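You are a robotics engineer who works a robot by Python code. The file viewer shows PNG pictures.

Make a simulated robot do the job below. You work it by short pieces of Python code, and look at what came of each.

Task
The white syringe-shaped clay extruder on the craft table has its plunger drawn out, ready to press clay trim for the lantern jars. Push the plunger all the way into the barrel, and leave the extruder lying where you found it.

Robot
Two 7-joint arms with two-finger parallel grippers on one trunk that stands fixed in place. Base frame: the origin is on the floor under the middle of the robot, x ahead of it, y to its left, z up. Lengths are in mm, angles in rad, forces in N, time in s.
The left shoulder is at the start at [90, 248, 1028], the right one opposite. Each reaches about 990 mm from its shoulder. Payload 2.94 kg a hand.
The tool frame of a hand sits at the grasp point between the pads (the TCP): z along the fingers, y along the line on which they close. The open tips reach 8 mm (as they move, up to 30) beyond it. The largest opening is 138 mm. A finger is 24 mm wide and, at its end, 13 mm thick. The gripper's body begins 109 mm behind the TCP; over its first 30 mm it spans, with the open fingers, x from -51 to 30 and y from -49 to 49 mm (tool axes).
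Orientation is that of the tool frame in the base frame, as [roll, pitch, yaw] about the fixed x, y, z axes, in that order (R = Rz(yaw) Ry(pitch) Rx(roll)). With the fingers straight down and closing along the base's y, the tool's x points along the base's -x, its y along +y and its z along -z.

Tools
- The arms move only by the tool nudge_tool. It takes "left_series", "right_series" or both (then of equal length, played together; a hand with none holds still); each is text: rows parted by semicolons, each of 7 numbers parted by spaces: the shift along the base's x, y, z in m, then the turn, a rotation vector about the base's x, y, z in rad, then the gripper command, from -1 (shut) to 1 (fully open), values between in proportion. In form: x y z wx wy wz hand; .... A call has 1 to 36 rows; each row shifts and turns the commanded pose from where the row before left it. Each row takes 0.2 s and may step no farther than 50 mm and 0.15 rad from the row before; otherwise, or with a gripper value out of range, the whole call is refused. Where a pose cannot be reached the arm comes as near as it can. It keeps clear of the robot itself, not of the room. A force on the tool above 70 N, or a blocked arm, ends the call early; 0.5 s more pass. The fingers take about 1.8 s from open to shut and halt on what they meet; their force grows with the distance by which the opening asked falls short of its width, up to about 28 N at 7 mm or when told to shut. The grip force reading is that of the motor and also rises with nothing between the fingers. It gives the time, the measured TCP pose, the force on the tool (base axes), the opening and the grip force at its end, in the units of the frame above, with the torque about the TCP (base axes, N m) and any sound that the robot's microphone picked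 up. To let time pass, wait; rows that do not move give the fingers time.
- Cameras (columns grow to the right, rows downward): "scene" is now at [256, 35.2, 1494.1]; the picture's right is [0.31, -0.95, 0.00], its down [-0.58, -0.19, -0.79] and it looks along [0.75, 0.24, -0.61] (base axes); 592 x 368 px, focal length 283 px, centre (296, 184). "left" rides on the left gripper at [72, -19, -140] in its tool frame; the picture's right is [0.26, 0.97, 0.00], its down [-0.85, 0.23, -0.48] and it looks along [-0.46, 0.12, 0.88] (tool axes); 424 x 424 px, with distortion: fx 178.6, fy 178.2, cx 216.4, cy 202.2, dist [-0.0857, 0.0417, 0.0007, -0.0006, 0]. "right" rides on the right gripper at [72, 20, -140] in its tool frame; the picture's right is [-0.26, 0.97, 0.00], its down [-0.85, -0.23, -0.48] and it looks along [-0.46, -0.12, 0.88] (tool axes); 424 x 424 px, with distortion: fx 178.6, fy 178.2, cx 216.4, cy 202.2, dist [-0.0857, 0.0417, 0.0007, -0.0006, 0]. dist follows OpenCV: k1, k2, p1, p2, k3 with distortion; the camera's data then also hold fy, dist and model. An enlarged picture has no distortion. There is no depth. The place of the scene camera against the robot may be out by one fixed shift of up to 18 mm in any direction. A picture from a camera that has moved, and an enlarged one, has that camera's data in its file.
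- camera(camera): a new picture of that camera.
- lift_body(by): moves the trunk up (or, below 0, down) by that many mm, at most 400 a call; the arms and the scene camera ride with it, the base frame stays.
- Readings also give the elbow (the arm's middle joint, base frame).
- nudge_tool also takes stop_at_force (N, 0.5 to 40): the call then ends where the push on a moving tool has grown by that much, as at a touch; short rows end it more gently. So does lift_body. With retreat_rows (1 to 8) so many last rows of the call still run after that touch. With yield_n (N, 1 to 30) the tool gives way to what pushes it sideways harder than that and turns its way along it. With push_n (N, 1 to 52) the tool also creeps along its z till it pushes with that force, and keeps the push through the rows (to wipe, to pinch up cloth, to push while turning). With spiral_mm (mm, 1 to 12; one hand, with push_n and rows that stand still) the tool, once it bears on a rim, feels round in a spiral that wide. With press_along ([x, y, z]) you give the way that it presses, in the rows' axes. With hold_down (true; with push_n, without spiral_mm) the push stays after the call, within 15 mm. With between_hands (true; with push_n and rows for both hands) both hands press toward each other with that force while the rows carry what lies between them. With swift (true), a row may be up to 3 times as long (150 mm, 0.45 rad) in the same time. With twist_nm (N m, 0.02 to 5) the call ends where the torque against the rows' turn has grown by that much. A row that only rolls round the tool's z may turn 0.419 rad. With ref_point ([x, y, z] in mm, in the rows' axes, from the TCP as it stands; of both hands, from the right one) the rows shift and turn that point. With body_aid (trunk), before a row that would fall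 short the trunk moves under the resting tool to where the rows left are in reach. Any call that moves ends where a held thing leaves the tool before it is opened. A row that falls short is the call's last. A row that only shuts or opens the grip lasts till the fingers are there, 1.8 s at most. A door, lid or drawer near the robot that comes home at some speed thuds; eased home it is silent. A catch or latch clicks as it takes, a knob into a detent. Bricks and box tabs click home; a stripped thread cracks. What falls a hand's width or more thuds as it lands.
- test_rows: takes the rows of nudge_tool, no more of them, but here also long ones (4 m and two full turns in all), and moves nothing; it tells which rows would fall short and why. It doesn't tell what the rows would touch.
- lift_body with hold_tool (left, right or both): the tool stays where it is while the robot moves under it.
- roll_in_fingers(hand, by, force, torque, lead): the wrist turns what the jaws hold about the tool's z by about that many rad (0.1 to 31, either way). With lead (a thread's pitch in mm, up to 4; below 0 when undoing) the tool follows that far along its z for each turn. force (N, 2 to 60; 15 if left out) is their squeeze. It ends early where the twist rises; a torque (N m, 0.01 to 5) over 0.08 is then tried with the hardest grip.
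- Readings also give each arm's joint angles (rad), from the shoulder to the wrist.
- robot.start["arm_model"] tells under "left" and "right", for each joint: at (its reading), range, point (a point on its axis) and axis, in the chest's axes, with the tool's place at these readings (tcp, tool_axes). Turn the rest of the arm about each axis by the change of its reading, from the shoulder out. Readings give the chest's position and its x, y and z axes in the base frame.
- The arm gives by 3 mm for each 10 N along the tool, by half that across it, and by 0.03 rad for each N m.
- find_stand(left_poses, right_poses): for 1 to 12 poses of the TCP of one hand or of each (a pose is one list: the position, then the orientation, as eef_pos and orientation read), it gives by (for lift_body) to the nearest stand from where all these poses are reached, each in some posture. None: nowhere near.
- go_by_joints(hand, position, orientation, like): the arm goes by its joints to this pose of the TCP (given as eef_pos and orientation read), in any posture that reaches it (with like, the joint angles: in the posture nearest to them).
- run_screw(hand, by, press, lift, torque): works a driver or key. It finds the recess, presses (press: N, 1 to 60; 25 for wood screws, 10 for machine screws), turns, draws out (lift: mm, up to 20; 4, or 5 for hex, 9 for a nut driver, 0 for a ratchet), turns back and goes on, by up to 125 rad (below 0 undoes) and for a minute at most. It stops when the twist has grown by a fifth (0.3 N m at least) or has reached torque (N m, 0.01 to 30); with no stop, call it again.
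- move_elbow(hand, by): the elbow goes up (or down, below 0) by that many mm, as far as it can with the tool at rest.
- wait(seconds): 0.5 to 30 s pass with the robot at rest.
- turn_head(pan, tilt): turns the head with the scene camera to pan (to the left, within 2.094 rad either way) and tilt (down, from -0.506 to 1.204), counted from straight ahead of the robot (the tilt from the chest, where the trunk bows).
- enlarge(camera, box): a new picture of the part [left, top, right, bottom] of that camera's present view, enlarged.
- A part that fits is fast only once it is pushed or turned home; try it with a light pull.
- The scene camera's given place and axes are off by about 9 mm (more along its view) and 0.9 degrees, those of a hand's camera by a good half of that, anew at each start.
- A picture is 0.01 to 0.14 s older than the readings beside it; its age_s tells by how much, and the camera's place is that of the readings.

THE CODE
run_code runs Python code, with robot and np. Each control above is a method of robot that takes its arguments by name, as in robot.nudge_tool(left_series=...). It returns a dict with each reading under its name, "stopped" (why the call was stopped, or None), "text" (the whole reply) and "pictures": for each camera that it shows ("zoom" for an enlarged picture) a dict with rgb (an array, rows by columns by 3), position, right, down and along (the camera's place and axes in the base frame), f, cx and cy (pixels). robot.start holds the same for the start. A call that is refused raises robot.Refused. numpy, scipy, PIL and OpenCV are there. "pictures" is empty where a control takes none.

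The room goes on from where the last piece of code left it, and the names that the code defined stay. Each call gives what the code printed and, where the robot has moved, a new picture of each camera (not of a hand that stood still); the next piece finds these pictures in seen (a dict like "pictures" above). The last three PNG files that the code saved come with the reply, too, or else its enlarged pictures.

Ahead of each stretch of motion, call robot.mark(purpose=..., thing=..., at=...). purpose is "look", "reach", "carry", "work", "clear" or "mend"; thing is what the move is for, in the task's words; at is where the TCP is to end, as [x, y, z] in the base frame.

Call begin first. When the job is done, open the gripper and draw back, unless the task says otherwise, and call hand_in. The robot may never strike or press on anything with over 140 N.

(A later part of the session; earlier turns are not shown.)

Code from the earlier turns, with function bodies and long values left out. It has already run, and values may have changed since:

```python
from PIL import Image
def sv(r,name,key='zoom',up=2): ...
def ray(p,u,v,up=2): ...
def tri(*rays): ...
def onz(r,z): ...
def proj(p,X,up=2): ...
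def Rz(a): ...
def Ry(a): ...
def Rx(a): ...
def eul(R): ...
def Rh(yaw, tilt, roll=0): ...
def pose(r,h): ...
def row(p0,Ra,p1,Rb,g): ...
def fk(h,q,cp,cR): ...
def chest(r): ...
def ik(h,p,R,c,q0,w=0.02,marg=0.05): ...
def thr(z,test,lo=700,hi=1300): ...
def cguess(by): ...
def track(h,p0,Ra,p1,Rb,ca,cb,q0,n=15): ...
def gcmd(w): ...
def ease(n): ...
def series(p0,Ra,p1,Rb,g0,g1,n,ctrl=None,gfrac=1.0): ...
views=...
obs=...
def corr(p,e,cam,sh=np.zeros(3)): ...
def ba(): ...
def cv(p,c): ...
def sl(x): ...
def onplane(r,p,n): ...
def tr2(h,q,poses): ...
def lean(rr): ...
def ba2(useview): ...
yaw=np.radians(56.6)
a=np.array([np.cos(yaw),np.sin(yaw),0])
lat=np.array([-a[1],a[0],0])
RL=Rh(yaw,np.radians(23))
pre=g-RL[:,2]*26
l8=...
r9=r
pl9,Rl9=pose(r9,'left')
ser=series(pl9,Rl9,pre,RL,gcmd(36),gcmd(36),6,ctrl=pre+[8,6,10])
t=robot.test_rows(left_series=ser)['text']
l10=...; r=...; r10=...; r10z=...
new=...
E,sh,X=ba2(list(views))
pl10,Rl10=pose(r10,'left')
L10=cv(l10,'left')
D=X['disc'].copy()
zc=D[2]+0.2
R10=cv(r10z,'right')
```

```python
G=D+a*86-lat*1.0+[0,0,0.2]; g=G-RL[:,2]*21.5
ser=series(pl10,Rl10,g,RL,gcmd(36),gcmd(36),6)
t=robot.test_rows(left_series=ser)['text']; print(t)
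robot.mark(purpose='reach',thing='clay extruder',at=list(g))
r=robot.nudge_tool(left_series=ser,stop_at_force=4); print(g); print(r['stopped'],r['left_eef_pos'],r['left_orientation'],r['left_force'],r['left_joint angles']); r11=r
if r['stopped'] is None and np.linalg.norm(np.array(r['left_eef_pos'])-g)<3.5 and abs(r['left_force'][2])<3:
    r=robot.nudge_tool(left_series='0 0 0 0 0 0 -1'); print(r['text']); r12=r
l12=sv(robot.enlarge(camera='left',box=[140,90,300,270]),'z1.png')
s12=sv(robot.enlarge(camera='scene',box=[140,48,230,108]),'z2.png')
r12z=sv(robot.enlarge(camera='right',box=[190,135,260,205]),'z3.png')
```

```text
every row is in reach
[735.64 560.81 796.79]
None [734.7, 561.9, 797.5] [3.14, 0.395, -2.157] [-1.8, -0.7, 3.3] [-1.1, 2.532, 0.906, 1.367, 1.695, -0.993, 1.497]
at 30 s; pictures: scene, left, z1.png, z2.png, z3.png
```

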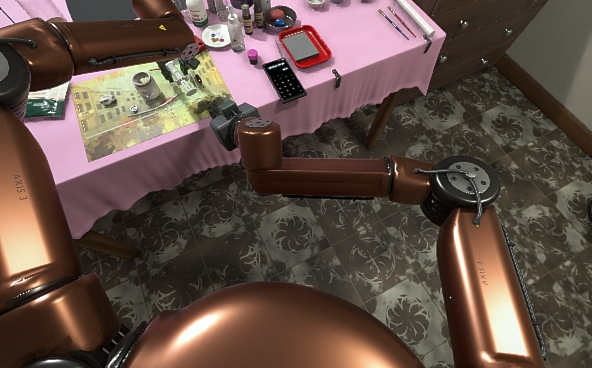

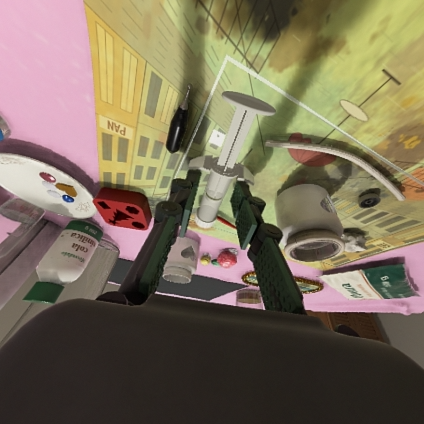

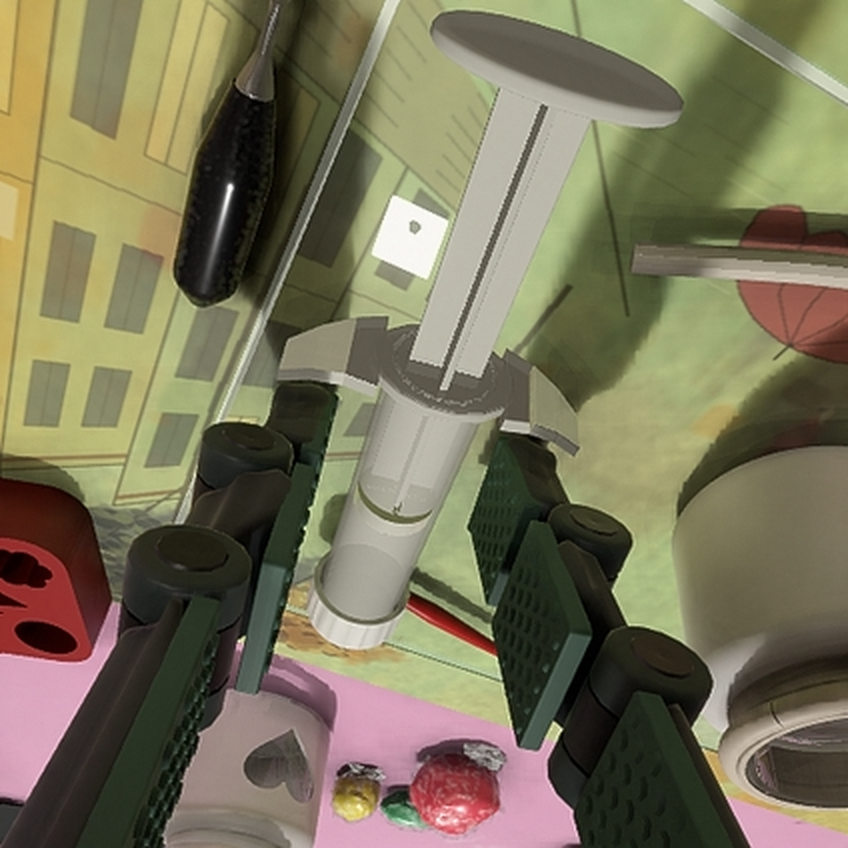

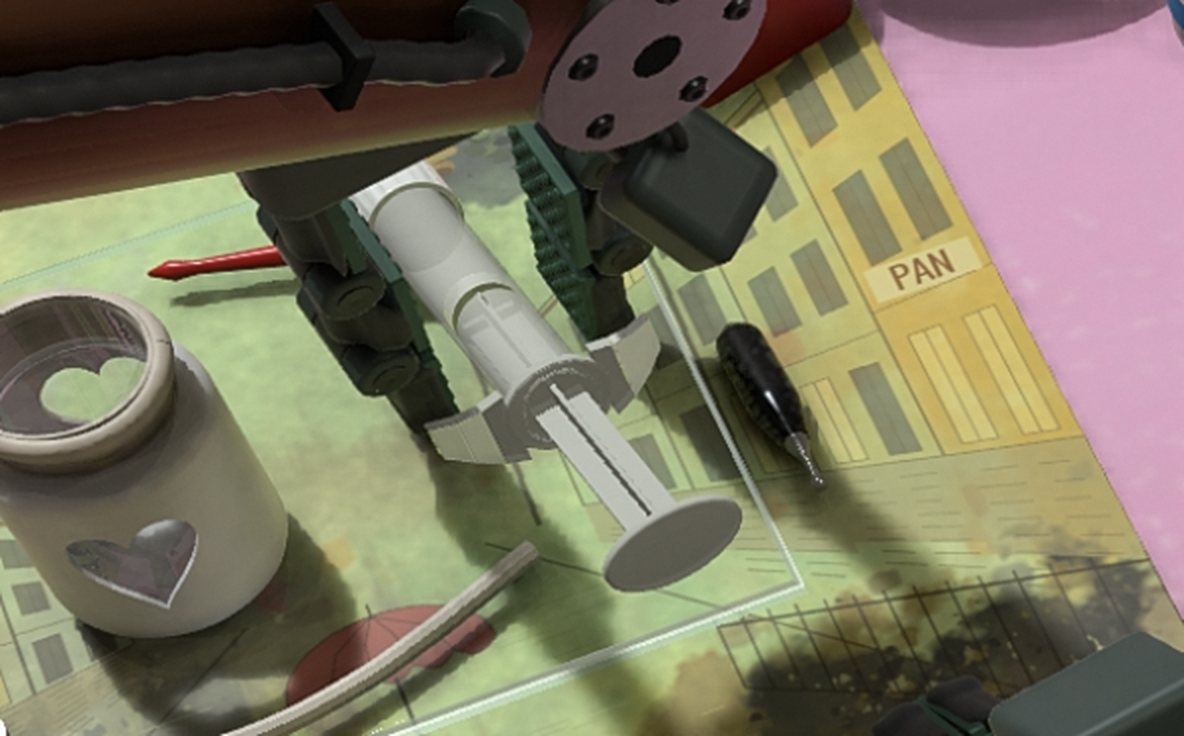

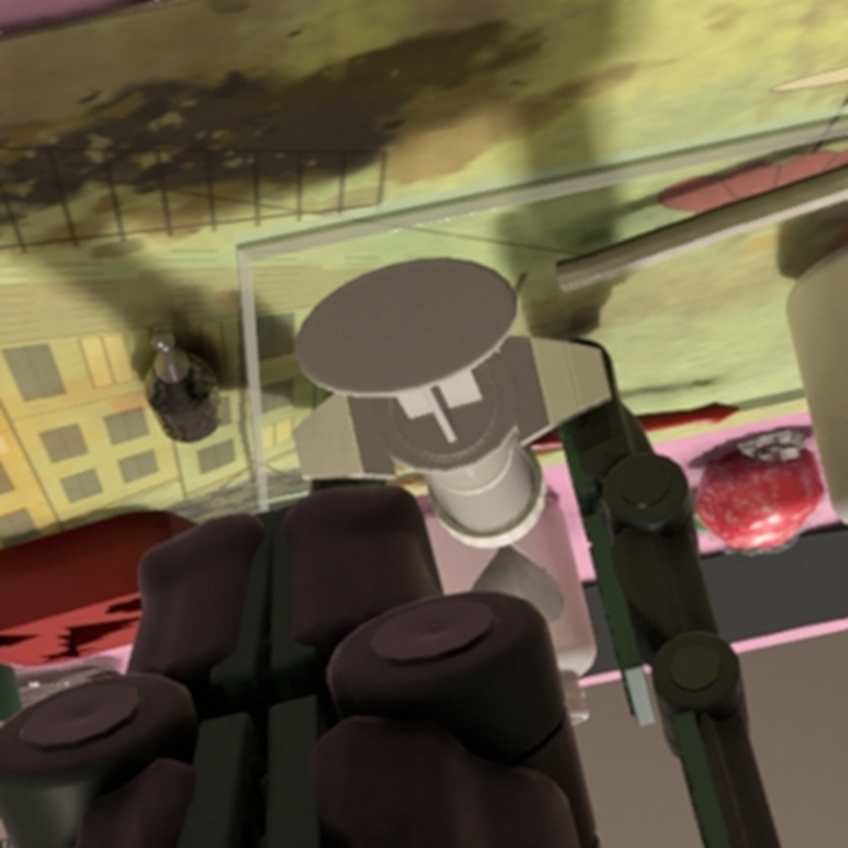

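```python
robot.mark(purpose='reach',thing='clay extruder',at=list(g+[0,0,2]))
r=robot.nudge_tool(left_series='0 0 0.002 0 0 0 %.3f; 0 0 0 0 0 0 %.3f; 0 0 0 0 0 0 -1; 0 0 0 0 0 0 -1'%(gcmd(30),gcmd(20))); print(r['text']); r12=r
l12=sv(robot.enlarge(camera='left',box=[140,80,300,260]),'z1.png')
s12=sv(robot.enlarge(camera='scene',box=[140,48,230,108]),'z2.png')
```

```text
t: 31.0
left_eef_pos: [734.0, 561.9, 797.0]
left_orientation: [3.141, 0.393, -2.156]
left_force: [-0.4, 0.6, 0.4]
left_mean force: [0.05, 0.05, -0.03]
left_torque: [-0.04, 0.02, 0.03]
left_grip_width: 21.7
left_finger_force: 25.9
left_joint angles: [-1.098, 2.529, 0.904, 1.37, 1.695, -0.99, 1.497]
left_elbow: [342.8, 484.5, 1161.3]
right_eef_pos: [598.2, 352.6, 859.0]
right_orientation: [3.14, 1.017, -2.191]
right_force: [0.9, -0.3, -0.2]
right_mean force: [0.17, 0.07, -0.51]
right_torque: [0.01, 0.01, -0.01]
right_grip_width: 0.0
right_finger_force: 22.8
right_joint angles: [1.662, 0.246, -1.417, 1.717, 0.454, -0.916, 1.257]
right_elbow: [489.5, -180.5, 985.4]
left joints allow a turn about the tool's z of: [4.538, -1.396]
trunk travel left (down, up): [-200.0, 534.0]
chest position: [77.8, 1.1, 1029.4]
chest axes: [[0.9763, -0.0002, -0.2163], [0.0, 1.0, -0.0008], [0.2163, 0.0008, 0.9763]]
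head pan, tilt: [0.3, 1.148]
stops so far: 1
at 31 s; pictures: scene, left, z1.png, z2.png
```

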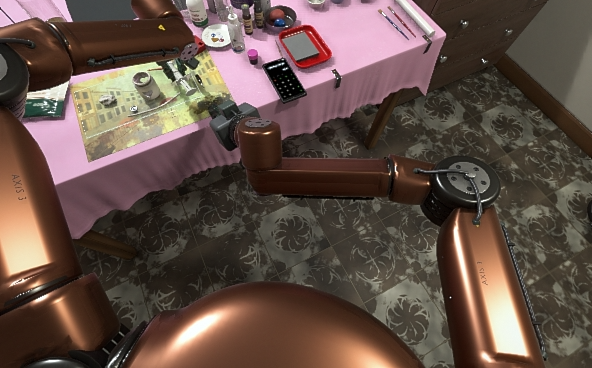

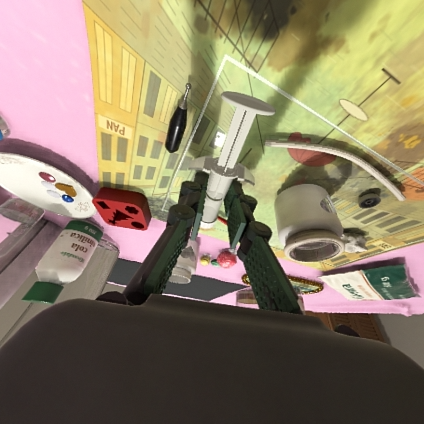

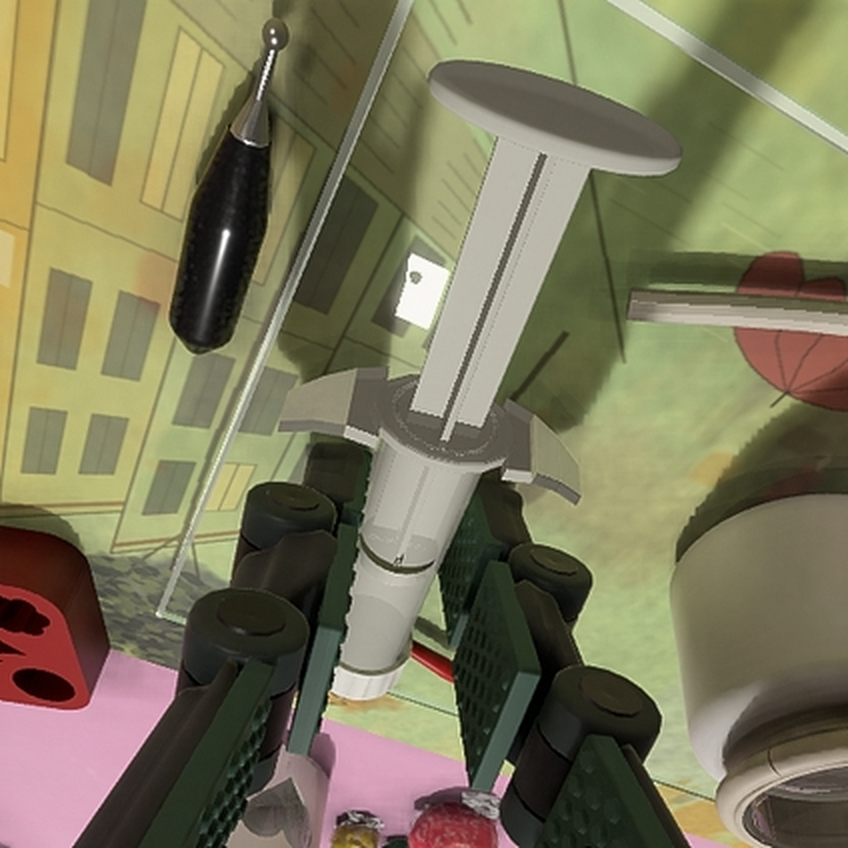

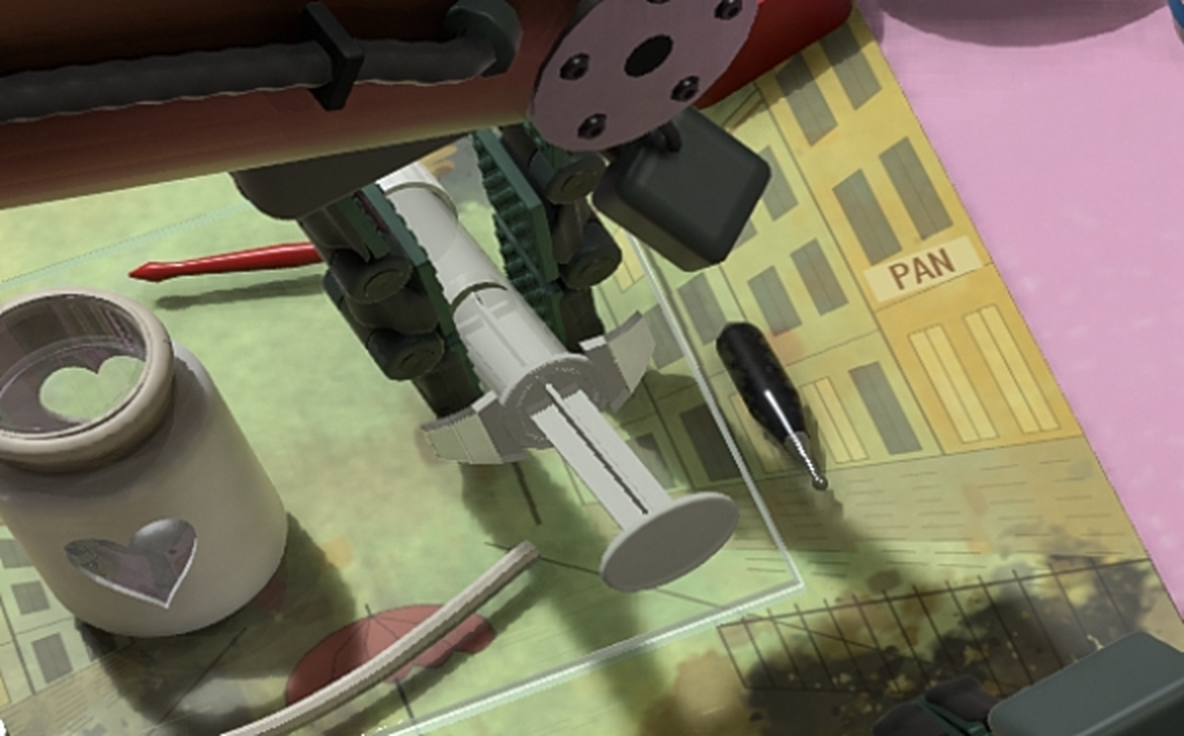

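```python
pl12,Rl12=pose(r12,'left'); pr12,Rr12=pose(r12,'right')
G0=D+a*86; D0=D-a*1.5
Gt=Rl12.T@(G0-pl12); Dt=Rl12.T@(D0-pl12); At=Rl12.T@a
print(Gt,Dt,At)
RL2=Rh(yaw,np.radians(5)); G1=G0-a*50+[0,0,38]; pL=G1-RL2@Gt
D1=pL+RL2@Dt; a1=RL2@At
RR2=Rh(yaw,np.radians(72.5)); print(pL,D1,a1,RR2[:,2])
pR=D1-a1*(30+16)
sl_=series(pl12,Rl12,pL,RL2,-1,-1,9,ctrl=pl12+[0,0,40]); sr_=series(pr12,Rr12,pR,RR2,-1,-1,9)
push='; '.join(['%.5f %.5f %.5f 0 0 0 -1'%tuple(a1*0.02)]*4); still='; '.join(['0 0 0 0 0 0 -1']*4)
t=robot.test_rows(left_series=sl_+'; '+still,right_series=sr_+'; '+push)['text']; print(t)
if 'every row' in t:
    robot.mark(purpose='carry',thing='clay extruder',at=list(pL))
    r=robot.nudge_tool(left_series=sl_,right_series=sr_); print(pL,eul(RL2),pR,eul(RR2)); print(r['text']); r13=r
    l13=sv(robot.enlarge(camera='left',box=[150,30,330,230]),'z1.png')
    s13=sv(robot.enlarge(camera='scene',box=[140,48,250,128]),'z2.png')
    r13z=sv(robot.enlarge(camera='right',box=[165,135,265,235]),'z3.png')
```

```text
[-0.02 -0.96 21.87] [ 80.81  -1.14 -11.64] [-0.92  0.    0.38]
[710.04 525.55 836.59] [666.12 456.87 841.14] [ 0.52  0.8  -0.3 ] [ 0.53  0.8  -0.3 ]
every row is in reach
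[710.04 525.55 836.59] [np.float64(-3.141592653589793), np.float64(0.0872664625997166), np.float64(-2.1537362969610028)] [642.05 420.2  854.99] [np.float64(-3.1415926535897927), np.float64(1.2653637076958892), np.float64(-2.1537362969610023)]
t: 33.3
left_eef_pos: [711.1, 526.4, 836.1]
left_orientation: [3.141, 0.093, -2.149]
left_force: [-0.3, 0.6, 0.4]
left_torque: [-0.01, -0.01, 0.0]
left_grip_width: 21.7
left_finger_force: 25.6
left_joint angles: [-1.093, 2.541, 1.052, 1.171, 2.053, -1.26, 1.208]
left_elbow: [346.8, 479.3, 1166.5]
right_eef_pos: [642.2, 419.8, 854.5]
right_orientation: [-3.141, 1.263, -2.157]
right_force: [-0.3, -1.1, -0.4]
right_torque: [0.01, 0.01, 0.0]
right_grip_width: 0.0
right_finger_force: 22.1
right_joint angles: [1.511, 0.065, -1.363, 1.354, 0.07, -0.632, 1.3]
right_elbow: [461.2, -136.6, 914.9]
left joints allow a turn about the tool's z of: [4.189, -1.745]
right joints allow a turn about the tool's z of: [1.92, -6.283]
trunk travel left (down, up): [-200.0, 534.0]
chest position: [77.8, 1.2, 1029.7]
chest axes: [[0.9764, -0.0002, -0.2161], [0.0, 1.0, -0.0009], [0.2161, 0.0009, 0.9764]]
head pan, tilt: [0.3, 1.148]
stops so far: 1
at 33 s; pictures: scene, right, left, z1.png, z2.png, z3.png
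```

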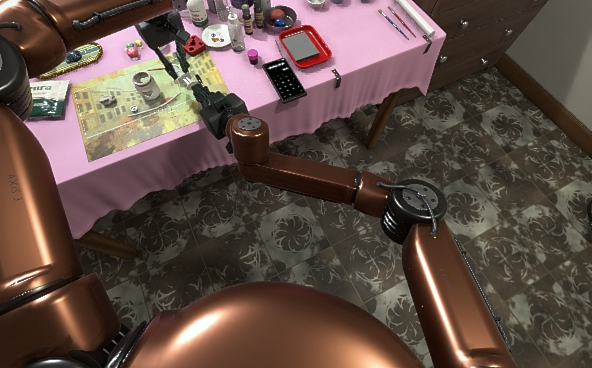

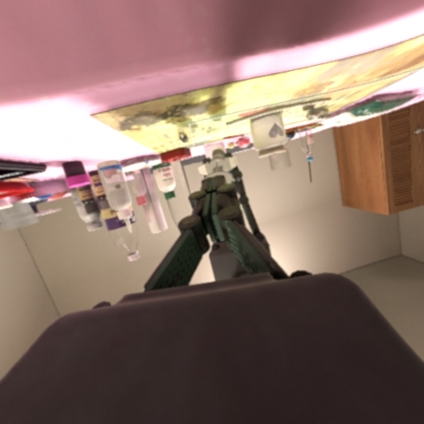

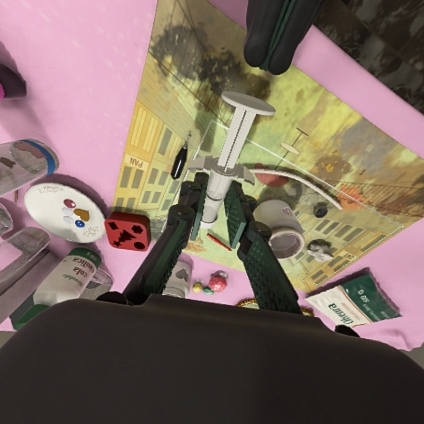

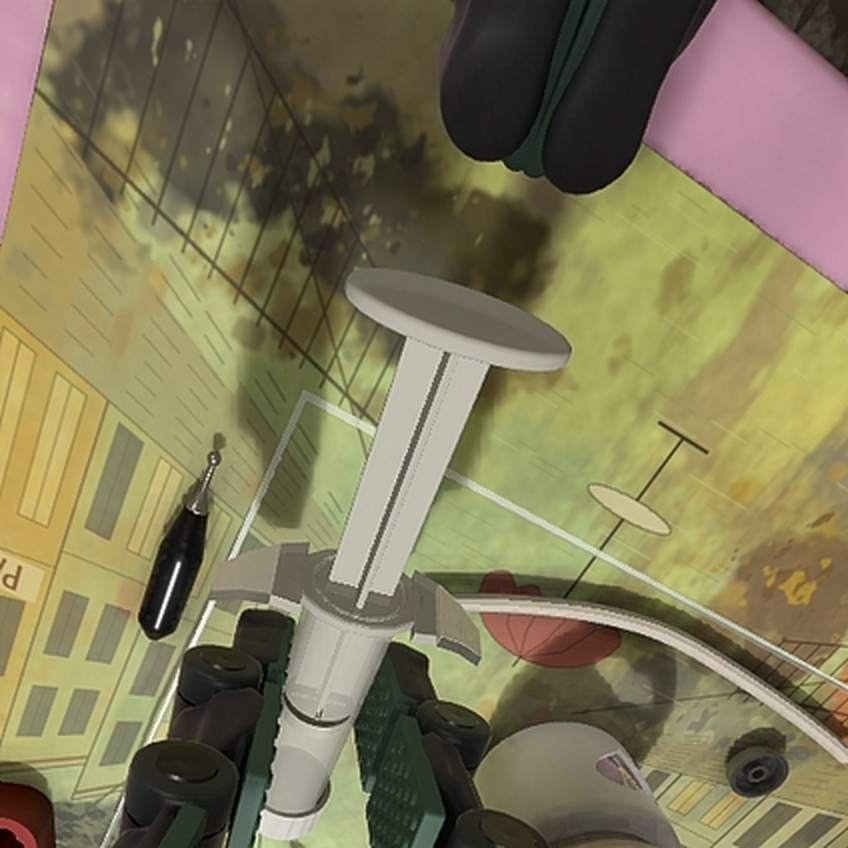

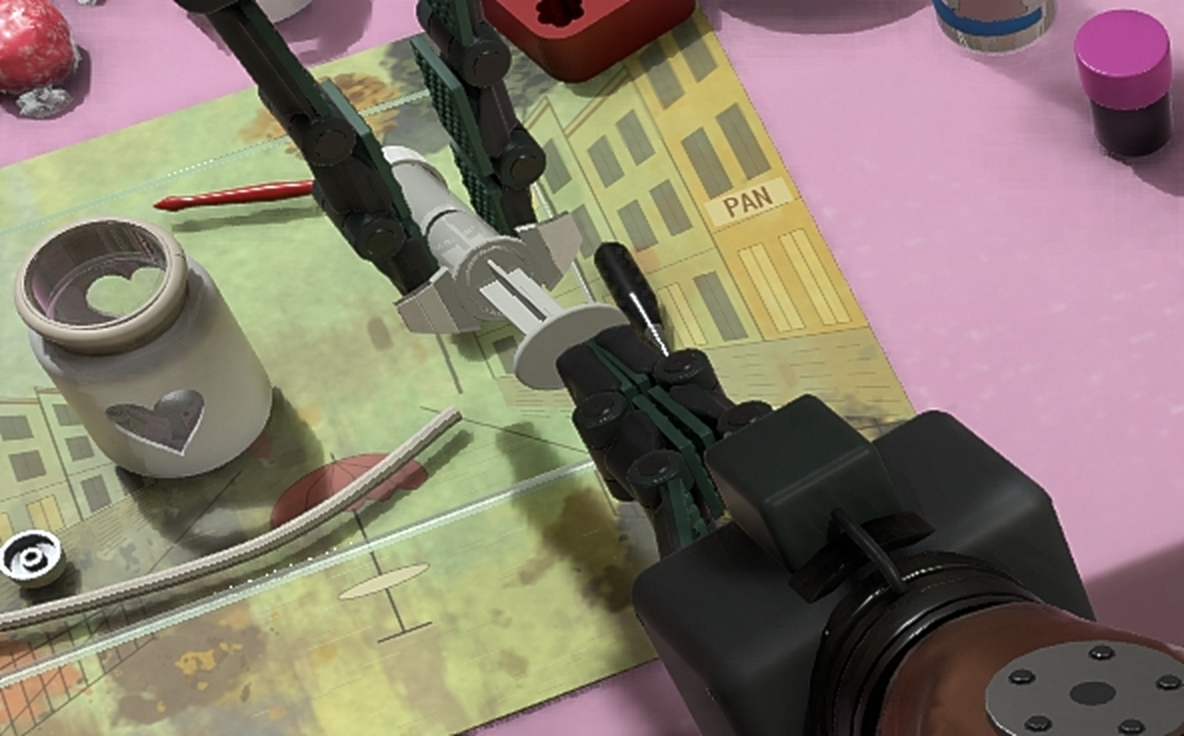

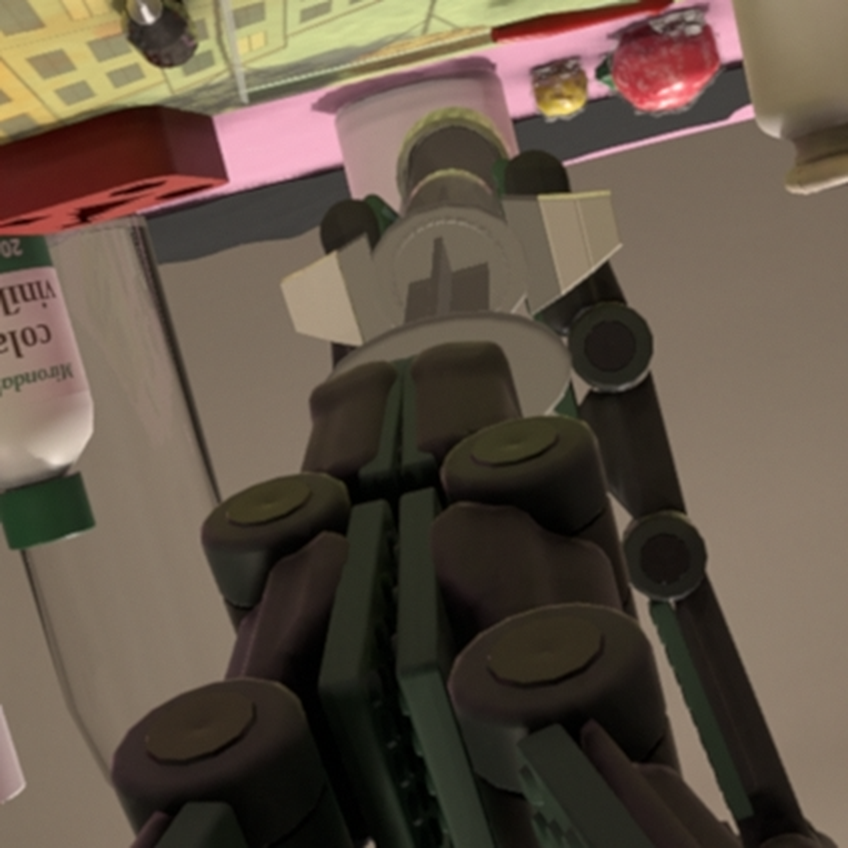

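```python
pr13,Rr13=pose(r13,'right'); pl13,Rl13=pose(r13,'left')
a1=Rl13@At
def pushrows(steps): return '; '.join('%.5f %.5f %.5f 0 0 0 -1'%tuple(a1*s/1000) for s in steps)
robot.mark(purpose='work',thing='plunger',at=list(pr13+a1*66))
r=robot.nudge_tool(right_series=pushrows([4]*12),stop_at_force=22); r14=r
def rep(r):
    print('stopped',r['stopped'],'t',r['t'])
    for h in ('left','right'): print(h,r[h+'_eef_pos'],r[h+'_orientation'],'F',r[h+'_force'],'along',round(float(np.array(r[h+'_force'])@a1),1),'T',r[h+'_torque'],r[h+'_grip_width'])
    print('advance',(np.array(r['right_eef_pos'])-pr13)@a1,'left gave',(np.array(r['left_eef_pos'])-pl13)@a1)
rep(r)
l14=sv(robot.enlarge(camera='left',box=[150,60,310,240]),'z1.png')
s14=sv(robot.enlarge(camera='scene',box=[155,55,225,110]),'z2.png')
```

```text
stopped None t 36.2
left [711.5, 526.5, 835.6] [3.141, 0.093, -2.149] F [1.1, 1.4, -0.6] along 1.9 T [0.02, -0.07, 0.01] 21.7
right [666.8, 458.4, 839.5] [3.14, 1.263, -2.159] F [-0.6, -1.4, 0.9] along -1.7 T [0.0, -0.01, 0.0] 0.0
advance 48.15936809984893 left gave 0.43597304384772945
at 36 s; pictures: scene, right, z1.png, z2.png
```

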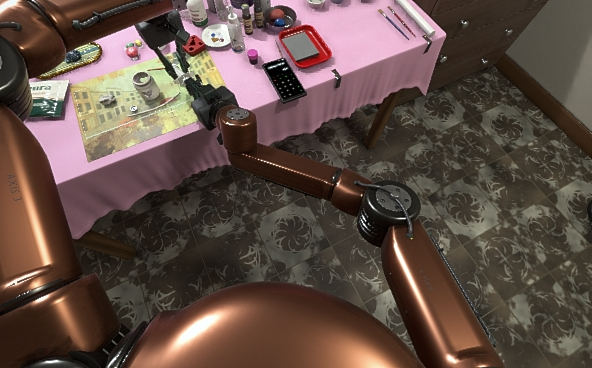

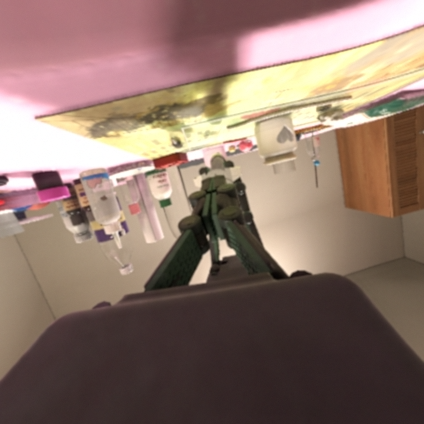

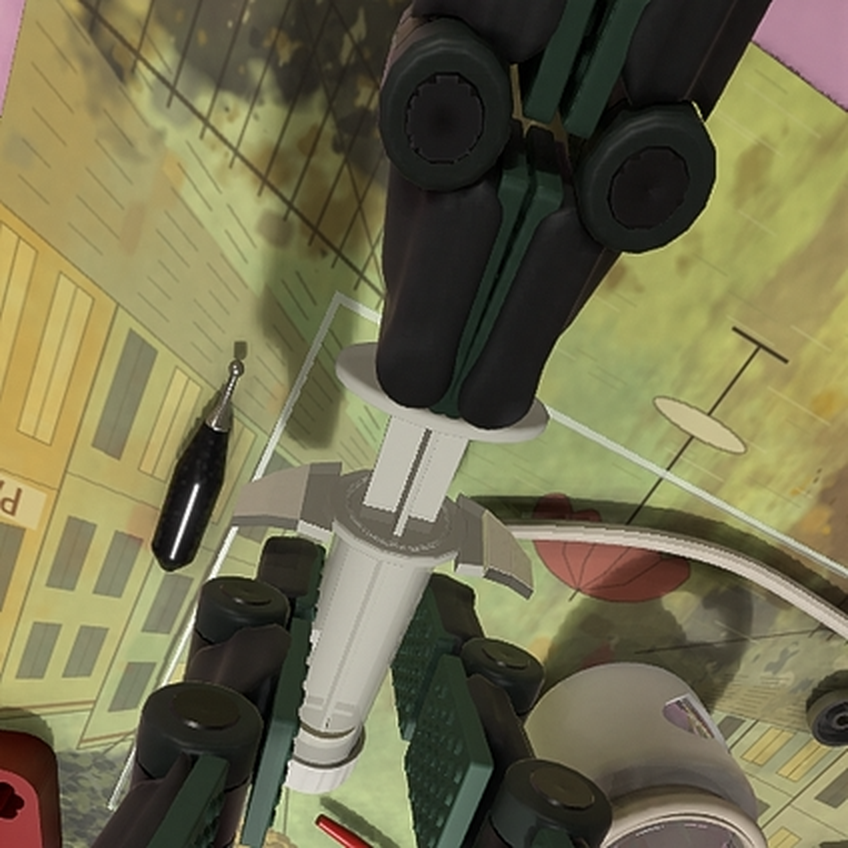

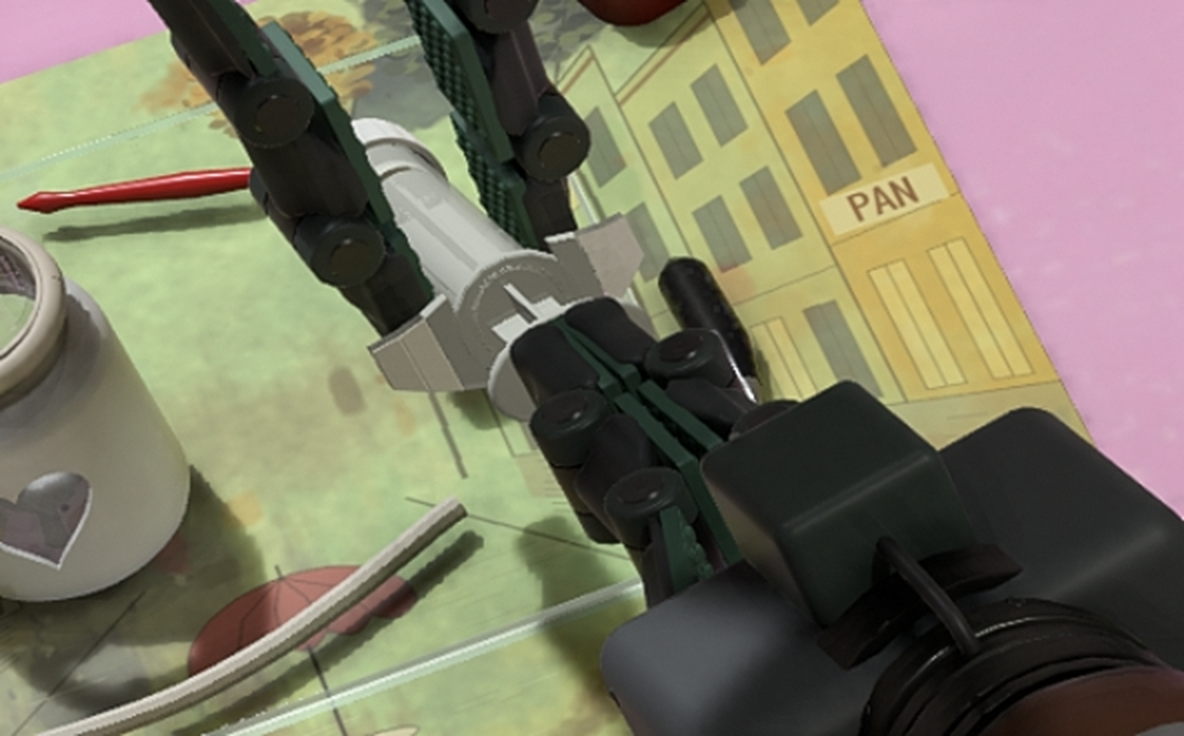

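```python
robot.mark(purpose='work',thing='plunger',at=list(pr13+a1*70))
r=robot.nudge_tool(right_series=pushrows([2.5]*4+[1.5]*15),stop_at_force=9); r15=r
rep(r)
l15=sv(robot.enlarge(camera='left',box=[170,110,280,240]),'z1.png')
s15=sv(robot.enlarge(camera='scene',box=[155,55,225,110]),'z2.png')
r15z=sv(robot.enlarge(camera='right',box=[180,140,260,220]),'z3.png')
```

```text
stopped stopped in row 11 (right hand): the force on the tool changed by as much as was asked; the commanded pose now lies on the row's line, as far along as the tool got t 39.0
left [712.3, 528.2, 836.5] [3.141, 0.096, -2.148] F [0.0, 0.9, 0.1] along 0.7 T [0.01, -0.02, 0.01] 21.7
right [673.5, 471.3, 836.1] [3.141, 1.264, -2.155] F [0.0, 0.1, 0.6] along -0.1 T [0.0, 0.02, 0.0] 0.0
advance 62.98604807614579 left gave 1.9483485364994924
at 39 s; pictures: scene, right, left, z1.png, z2.png, z3.png
```

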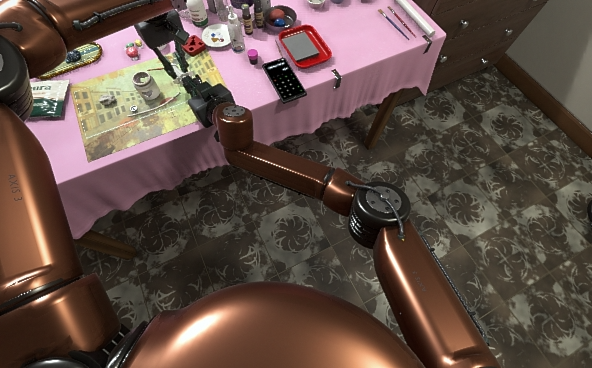

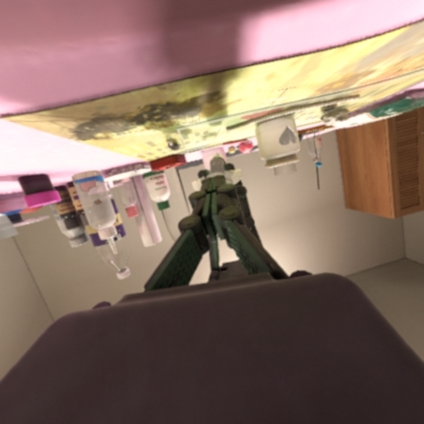

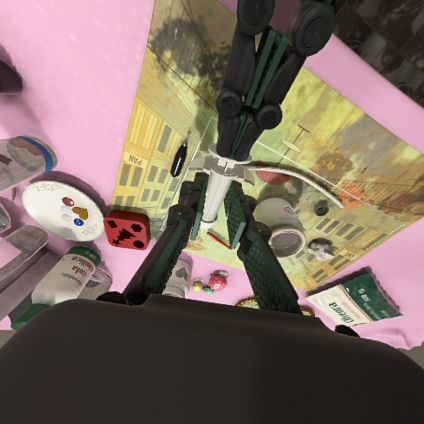

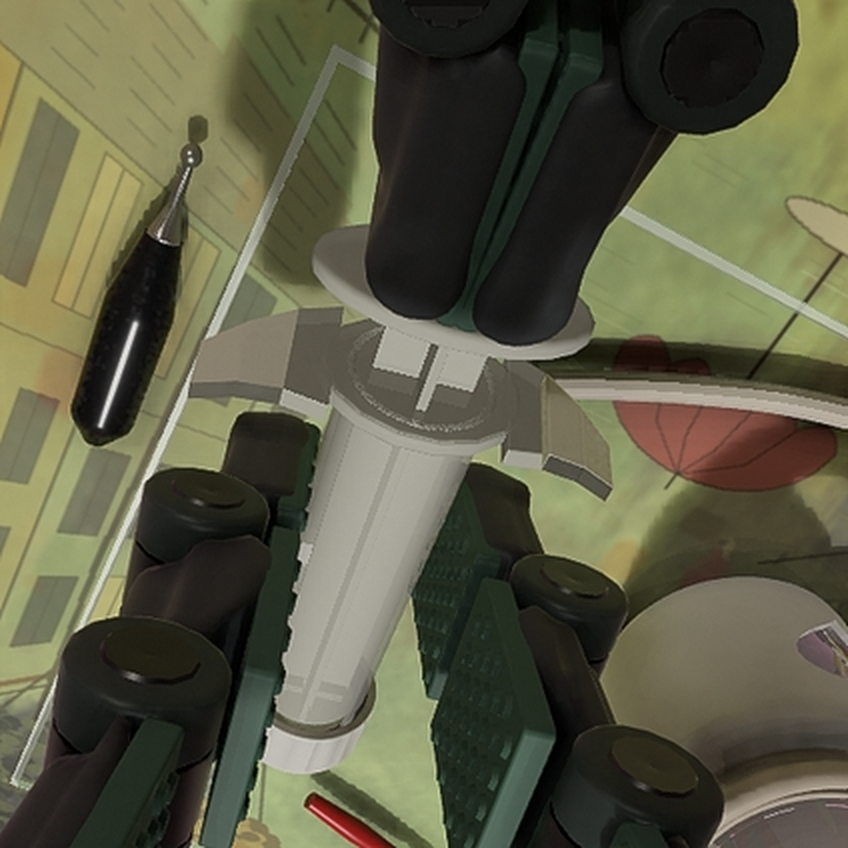

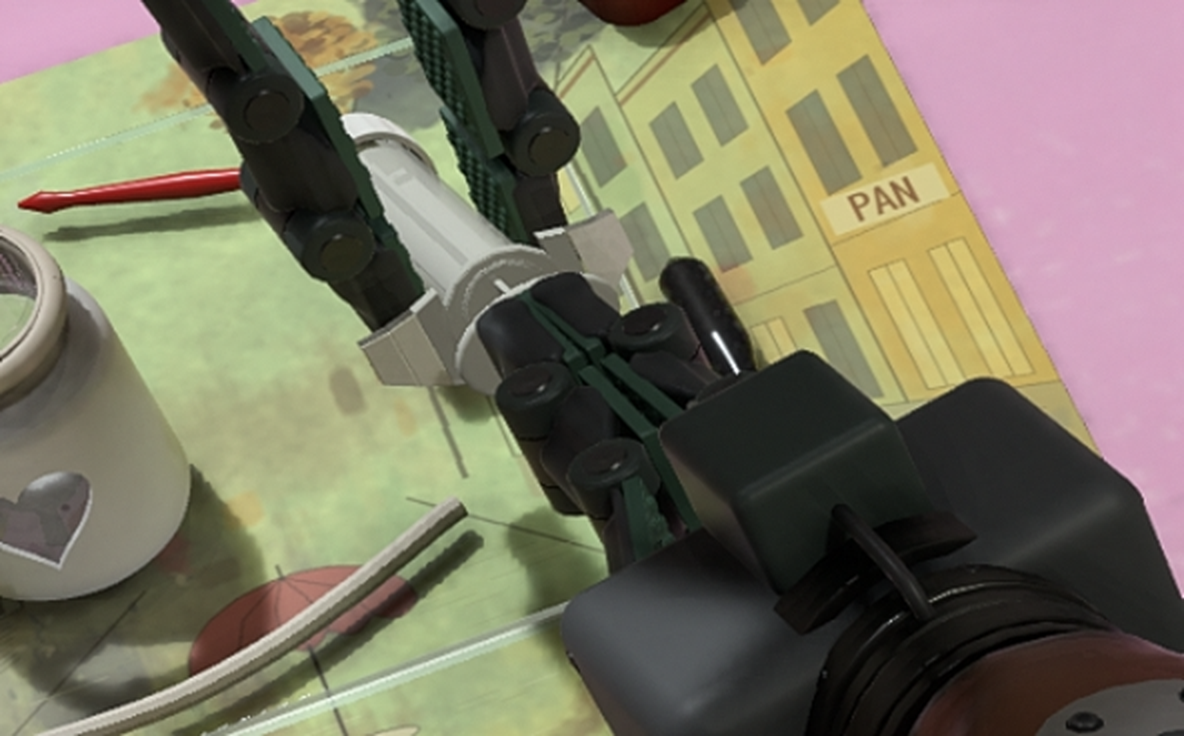

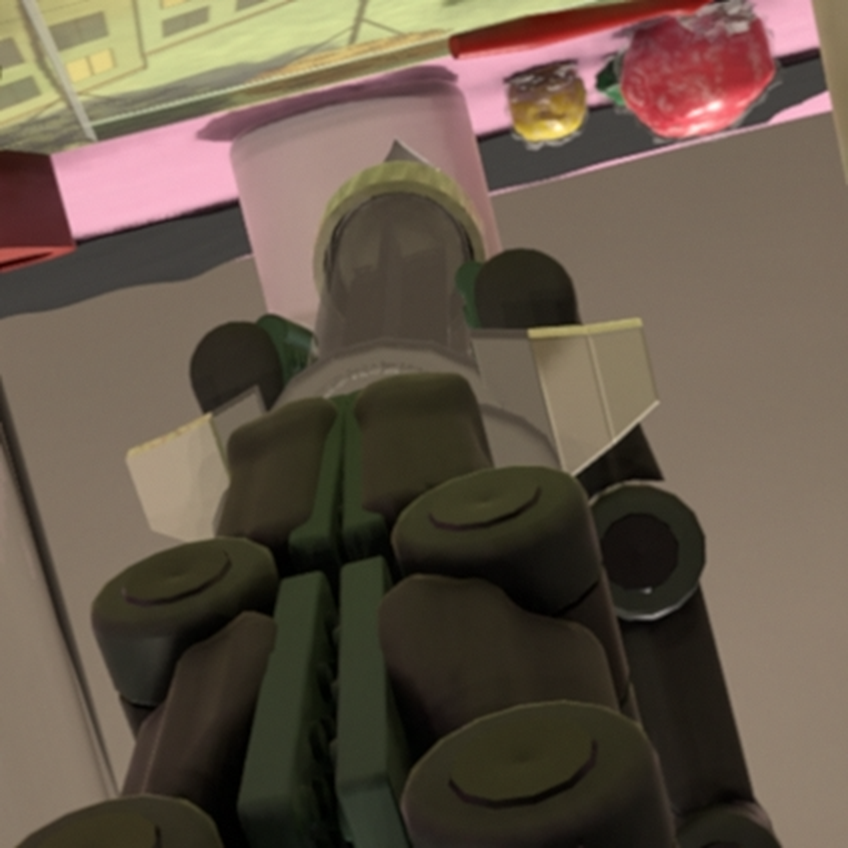

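```python
robot.mark(purpose='work',thing='plunger',at=list(np.array(r15['right_eef_pos'])+a1*3))
r=robot.nudge_tool(right_series=pushrows([1.2]*11),stop_at_force=17); r16=r
rep(r)
l16=sv(robot.enlarge(camera='left',box=[170,110,280,240]),'z1.png')
A=np.asarray(l15['rgb']).astype('uint8'); B=np.asarray(l16['rgb']).astype('uint8')
Image.fromarray(np.hstack([A[90:280,80:330],B[90:280,80:330]])).resize((1500,570),Image.LANCZOS).save('z2.png')
```

```text
stopped stopped in row 11 (right hand): the force on the tool changed by as much as was asked; the commanded pose now lies on the row's line, as far along as the tool got t 41.8
left [713.7, 534.0, 834.3] [3.141, 0.107, -2.143] F [2.1, 2.3, -1.1] along 3.3 T [0.0, -0.01, 0.05] 21.7
right [676.0, 476.4, 834.9] [-3.14, 1.267, -2.147] F [-1.6, -1.2, 0.4] along -1.9 T [-0.01, 0.02, 0.0] 0.0
advance 68.72772179755987 left gave 7.974200713201897
at 42 s; pictures: scene, right, left, z1.png, z2.png
```

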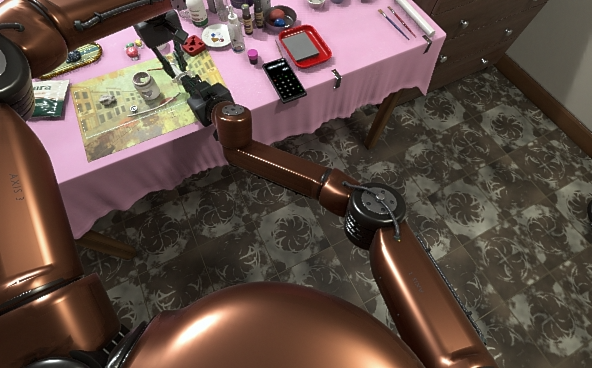

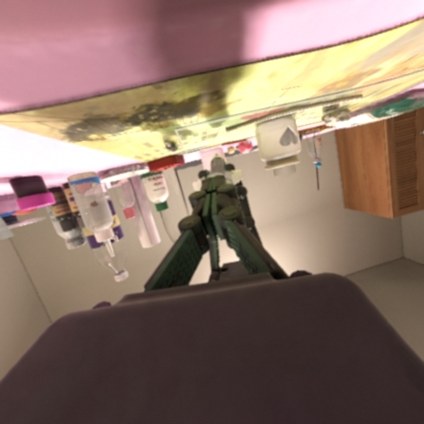

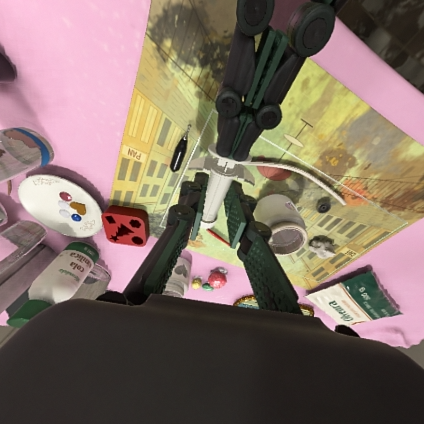

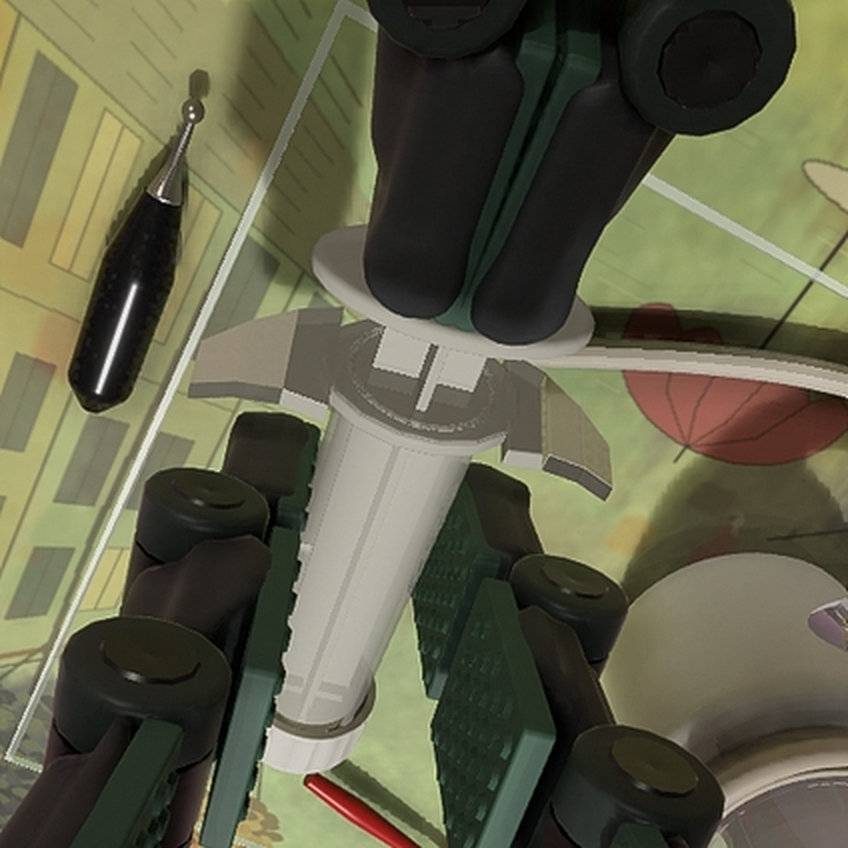

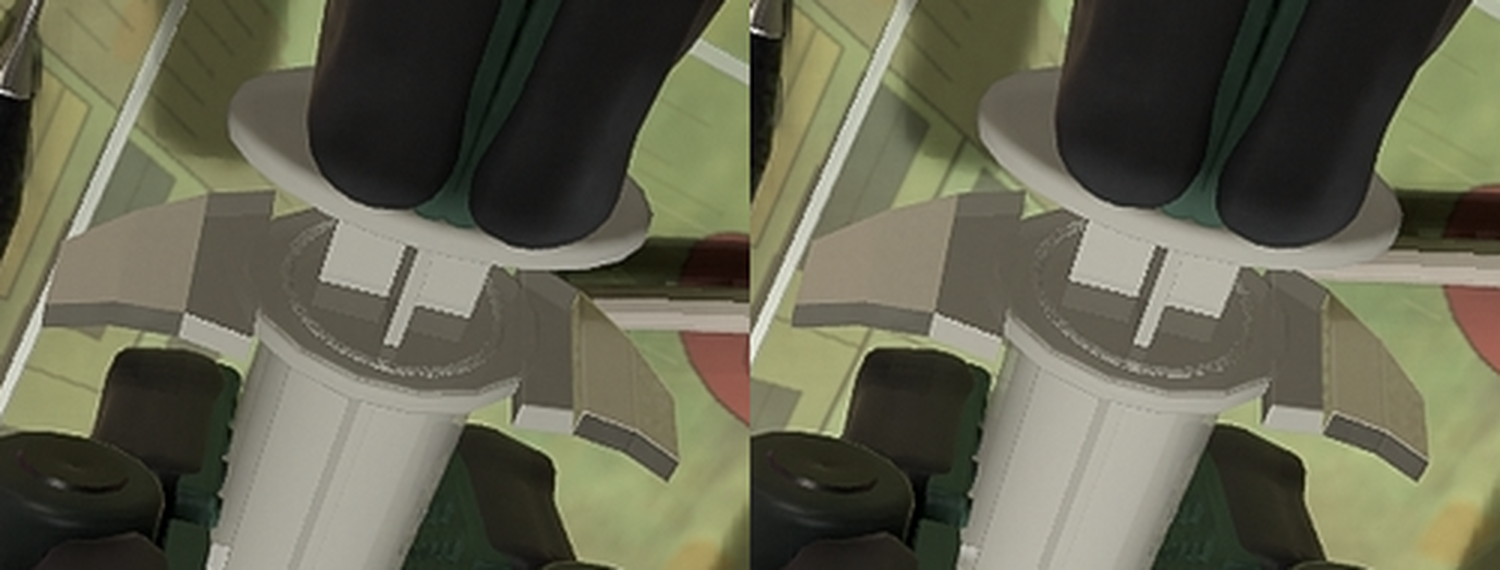

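```python
L16=cv(l16,'left'); L15=cv(l15,'left')
for p,uv in ((L16,(308,780)),(L15,(308,800)),(cv(l14,'left'),(319,820))):
    x=onz(ray(p,*uv),767.5); print(x,'s',(x-D)@a,'lat',(x-D)@lat)
x=tri(ray(L15,308,800),ray(cv(r15z,'right'),452,47))[0]; print(x,'s',(x-D)@a,'lat',(x-D)@lat)
x=onz(ray(cv(s14,'scene'),19,206),767.5); print('tip',x,X['red'])
```

```text
[759.21 624.71 767.5 ] s 143.92289374540104 lat 14.497580749160159
[759.67 624.59 767.5 ] s 144.06994908531388 lat 14.051678894113357
[756.73 624.42 767.5 ] s 142.3174333539354 lat 16.41163767415927
[759.38 624.02 768.18] s 143.43690656735734 lat 13.977858338994828
tip [735.31 671.57 767.5 ] [734.27 666.23 769.31]
at 42 s; pictures: none, as the robot has not moved
```

```python
pl16,Rl16=pose(r16,'left'); pr16,Rr16=pose(r16,'right')
place=pl12-a*2.5-lat*1.5
above=place+[0,0,9]
back=pr16-a1*170+[0,0,15]
sl_=series(pl16,Rl16,above,Rl12,-1,-1,12,ctrl=place+[0,0,38])
rows=series(pr16,Rr16,back,Rr16,-1,-1,12).split('; ')
gs=[-1,-1,-1]+list(np.linspace(-1,1,10)[1:])
sr_='; '.join(' '.join(x.split()[:6])+' %.3f'%g_ for x,g_ in zip(rows,gs))
t=robot.test_rows(left_series=sl_,right_series=sr_)['text']; print(t)
if 'every row' in t:
    robot.mark(purpose='carry',thing='clay extruder',at=list(place))
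    r=robot.nudge_tool(left_series=sl_,right_series=sr_); r17=r; print(above,eul(Rl12),back); rep(r)
    pl17,Rl17=pose(r17,'left')
    l17=sv(robot.enlarge(camera='left',box=[140,80,300,260]),'z1.png')
    s17=sv(robot.enlarge(camera='scene',box=[140,48,230,108]),'z2.png')
```

```text
every row is in reach
[733.88 558.99 806.  ] [np.float64(3.1409999999999996), np.float64(0.393), np.float64(-2.156)] [587.56 340.18 900.14]
stopped None t 44.5
left [733.5, 560.0, 807.9] [-3.14, 0.396, -2.159] F [0.4, -0.5, -0.3] along -0.1 T [0.02, 0.0, 0.04] 21.7
right [590.8, 339.6, 900.1] [-3.14, 1.265, -2.155] F [-0.3, 0.0, -0.3] along -0.1 T [0.02, 0.01, 0.04] 137.7
advance -104.47714291977118 left gave 46.90936637969175
at 45 s; pictures: scene, right, left, z1.png, z2.png
```

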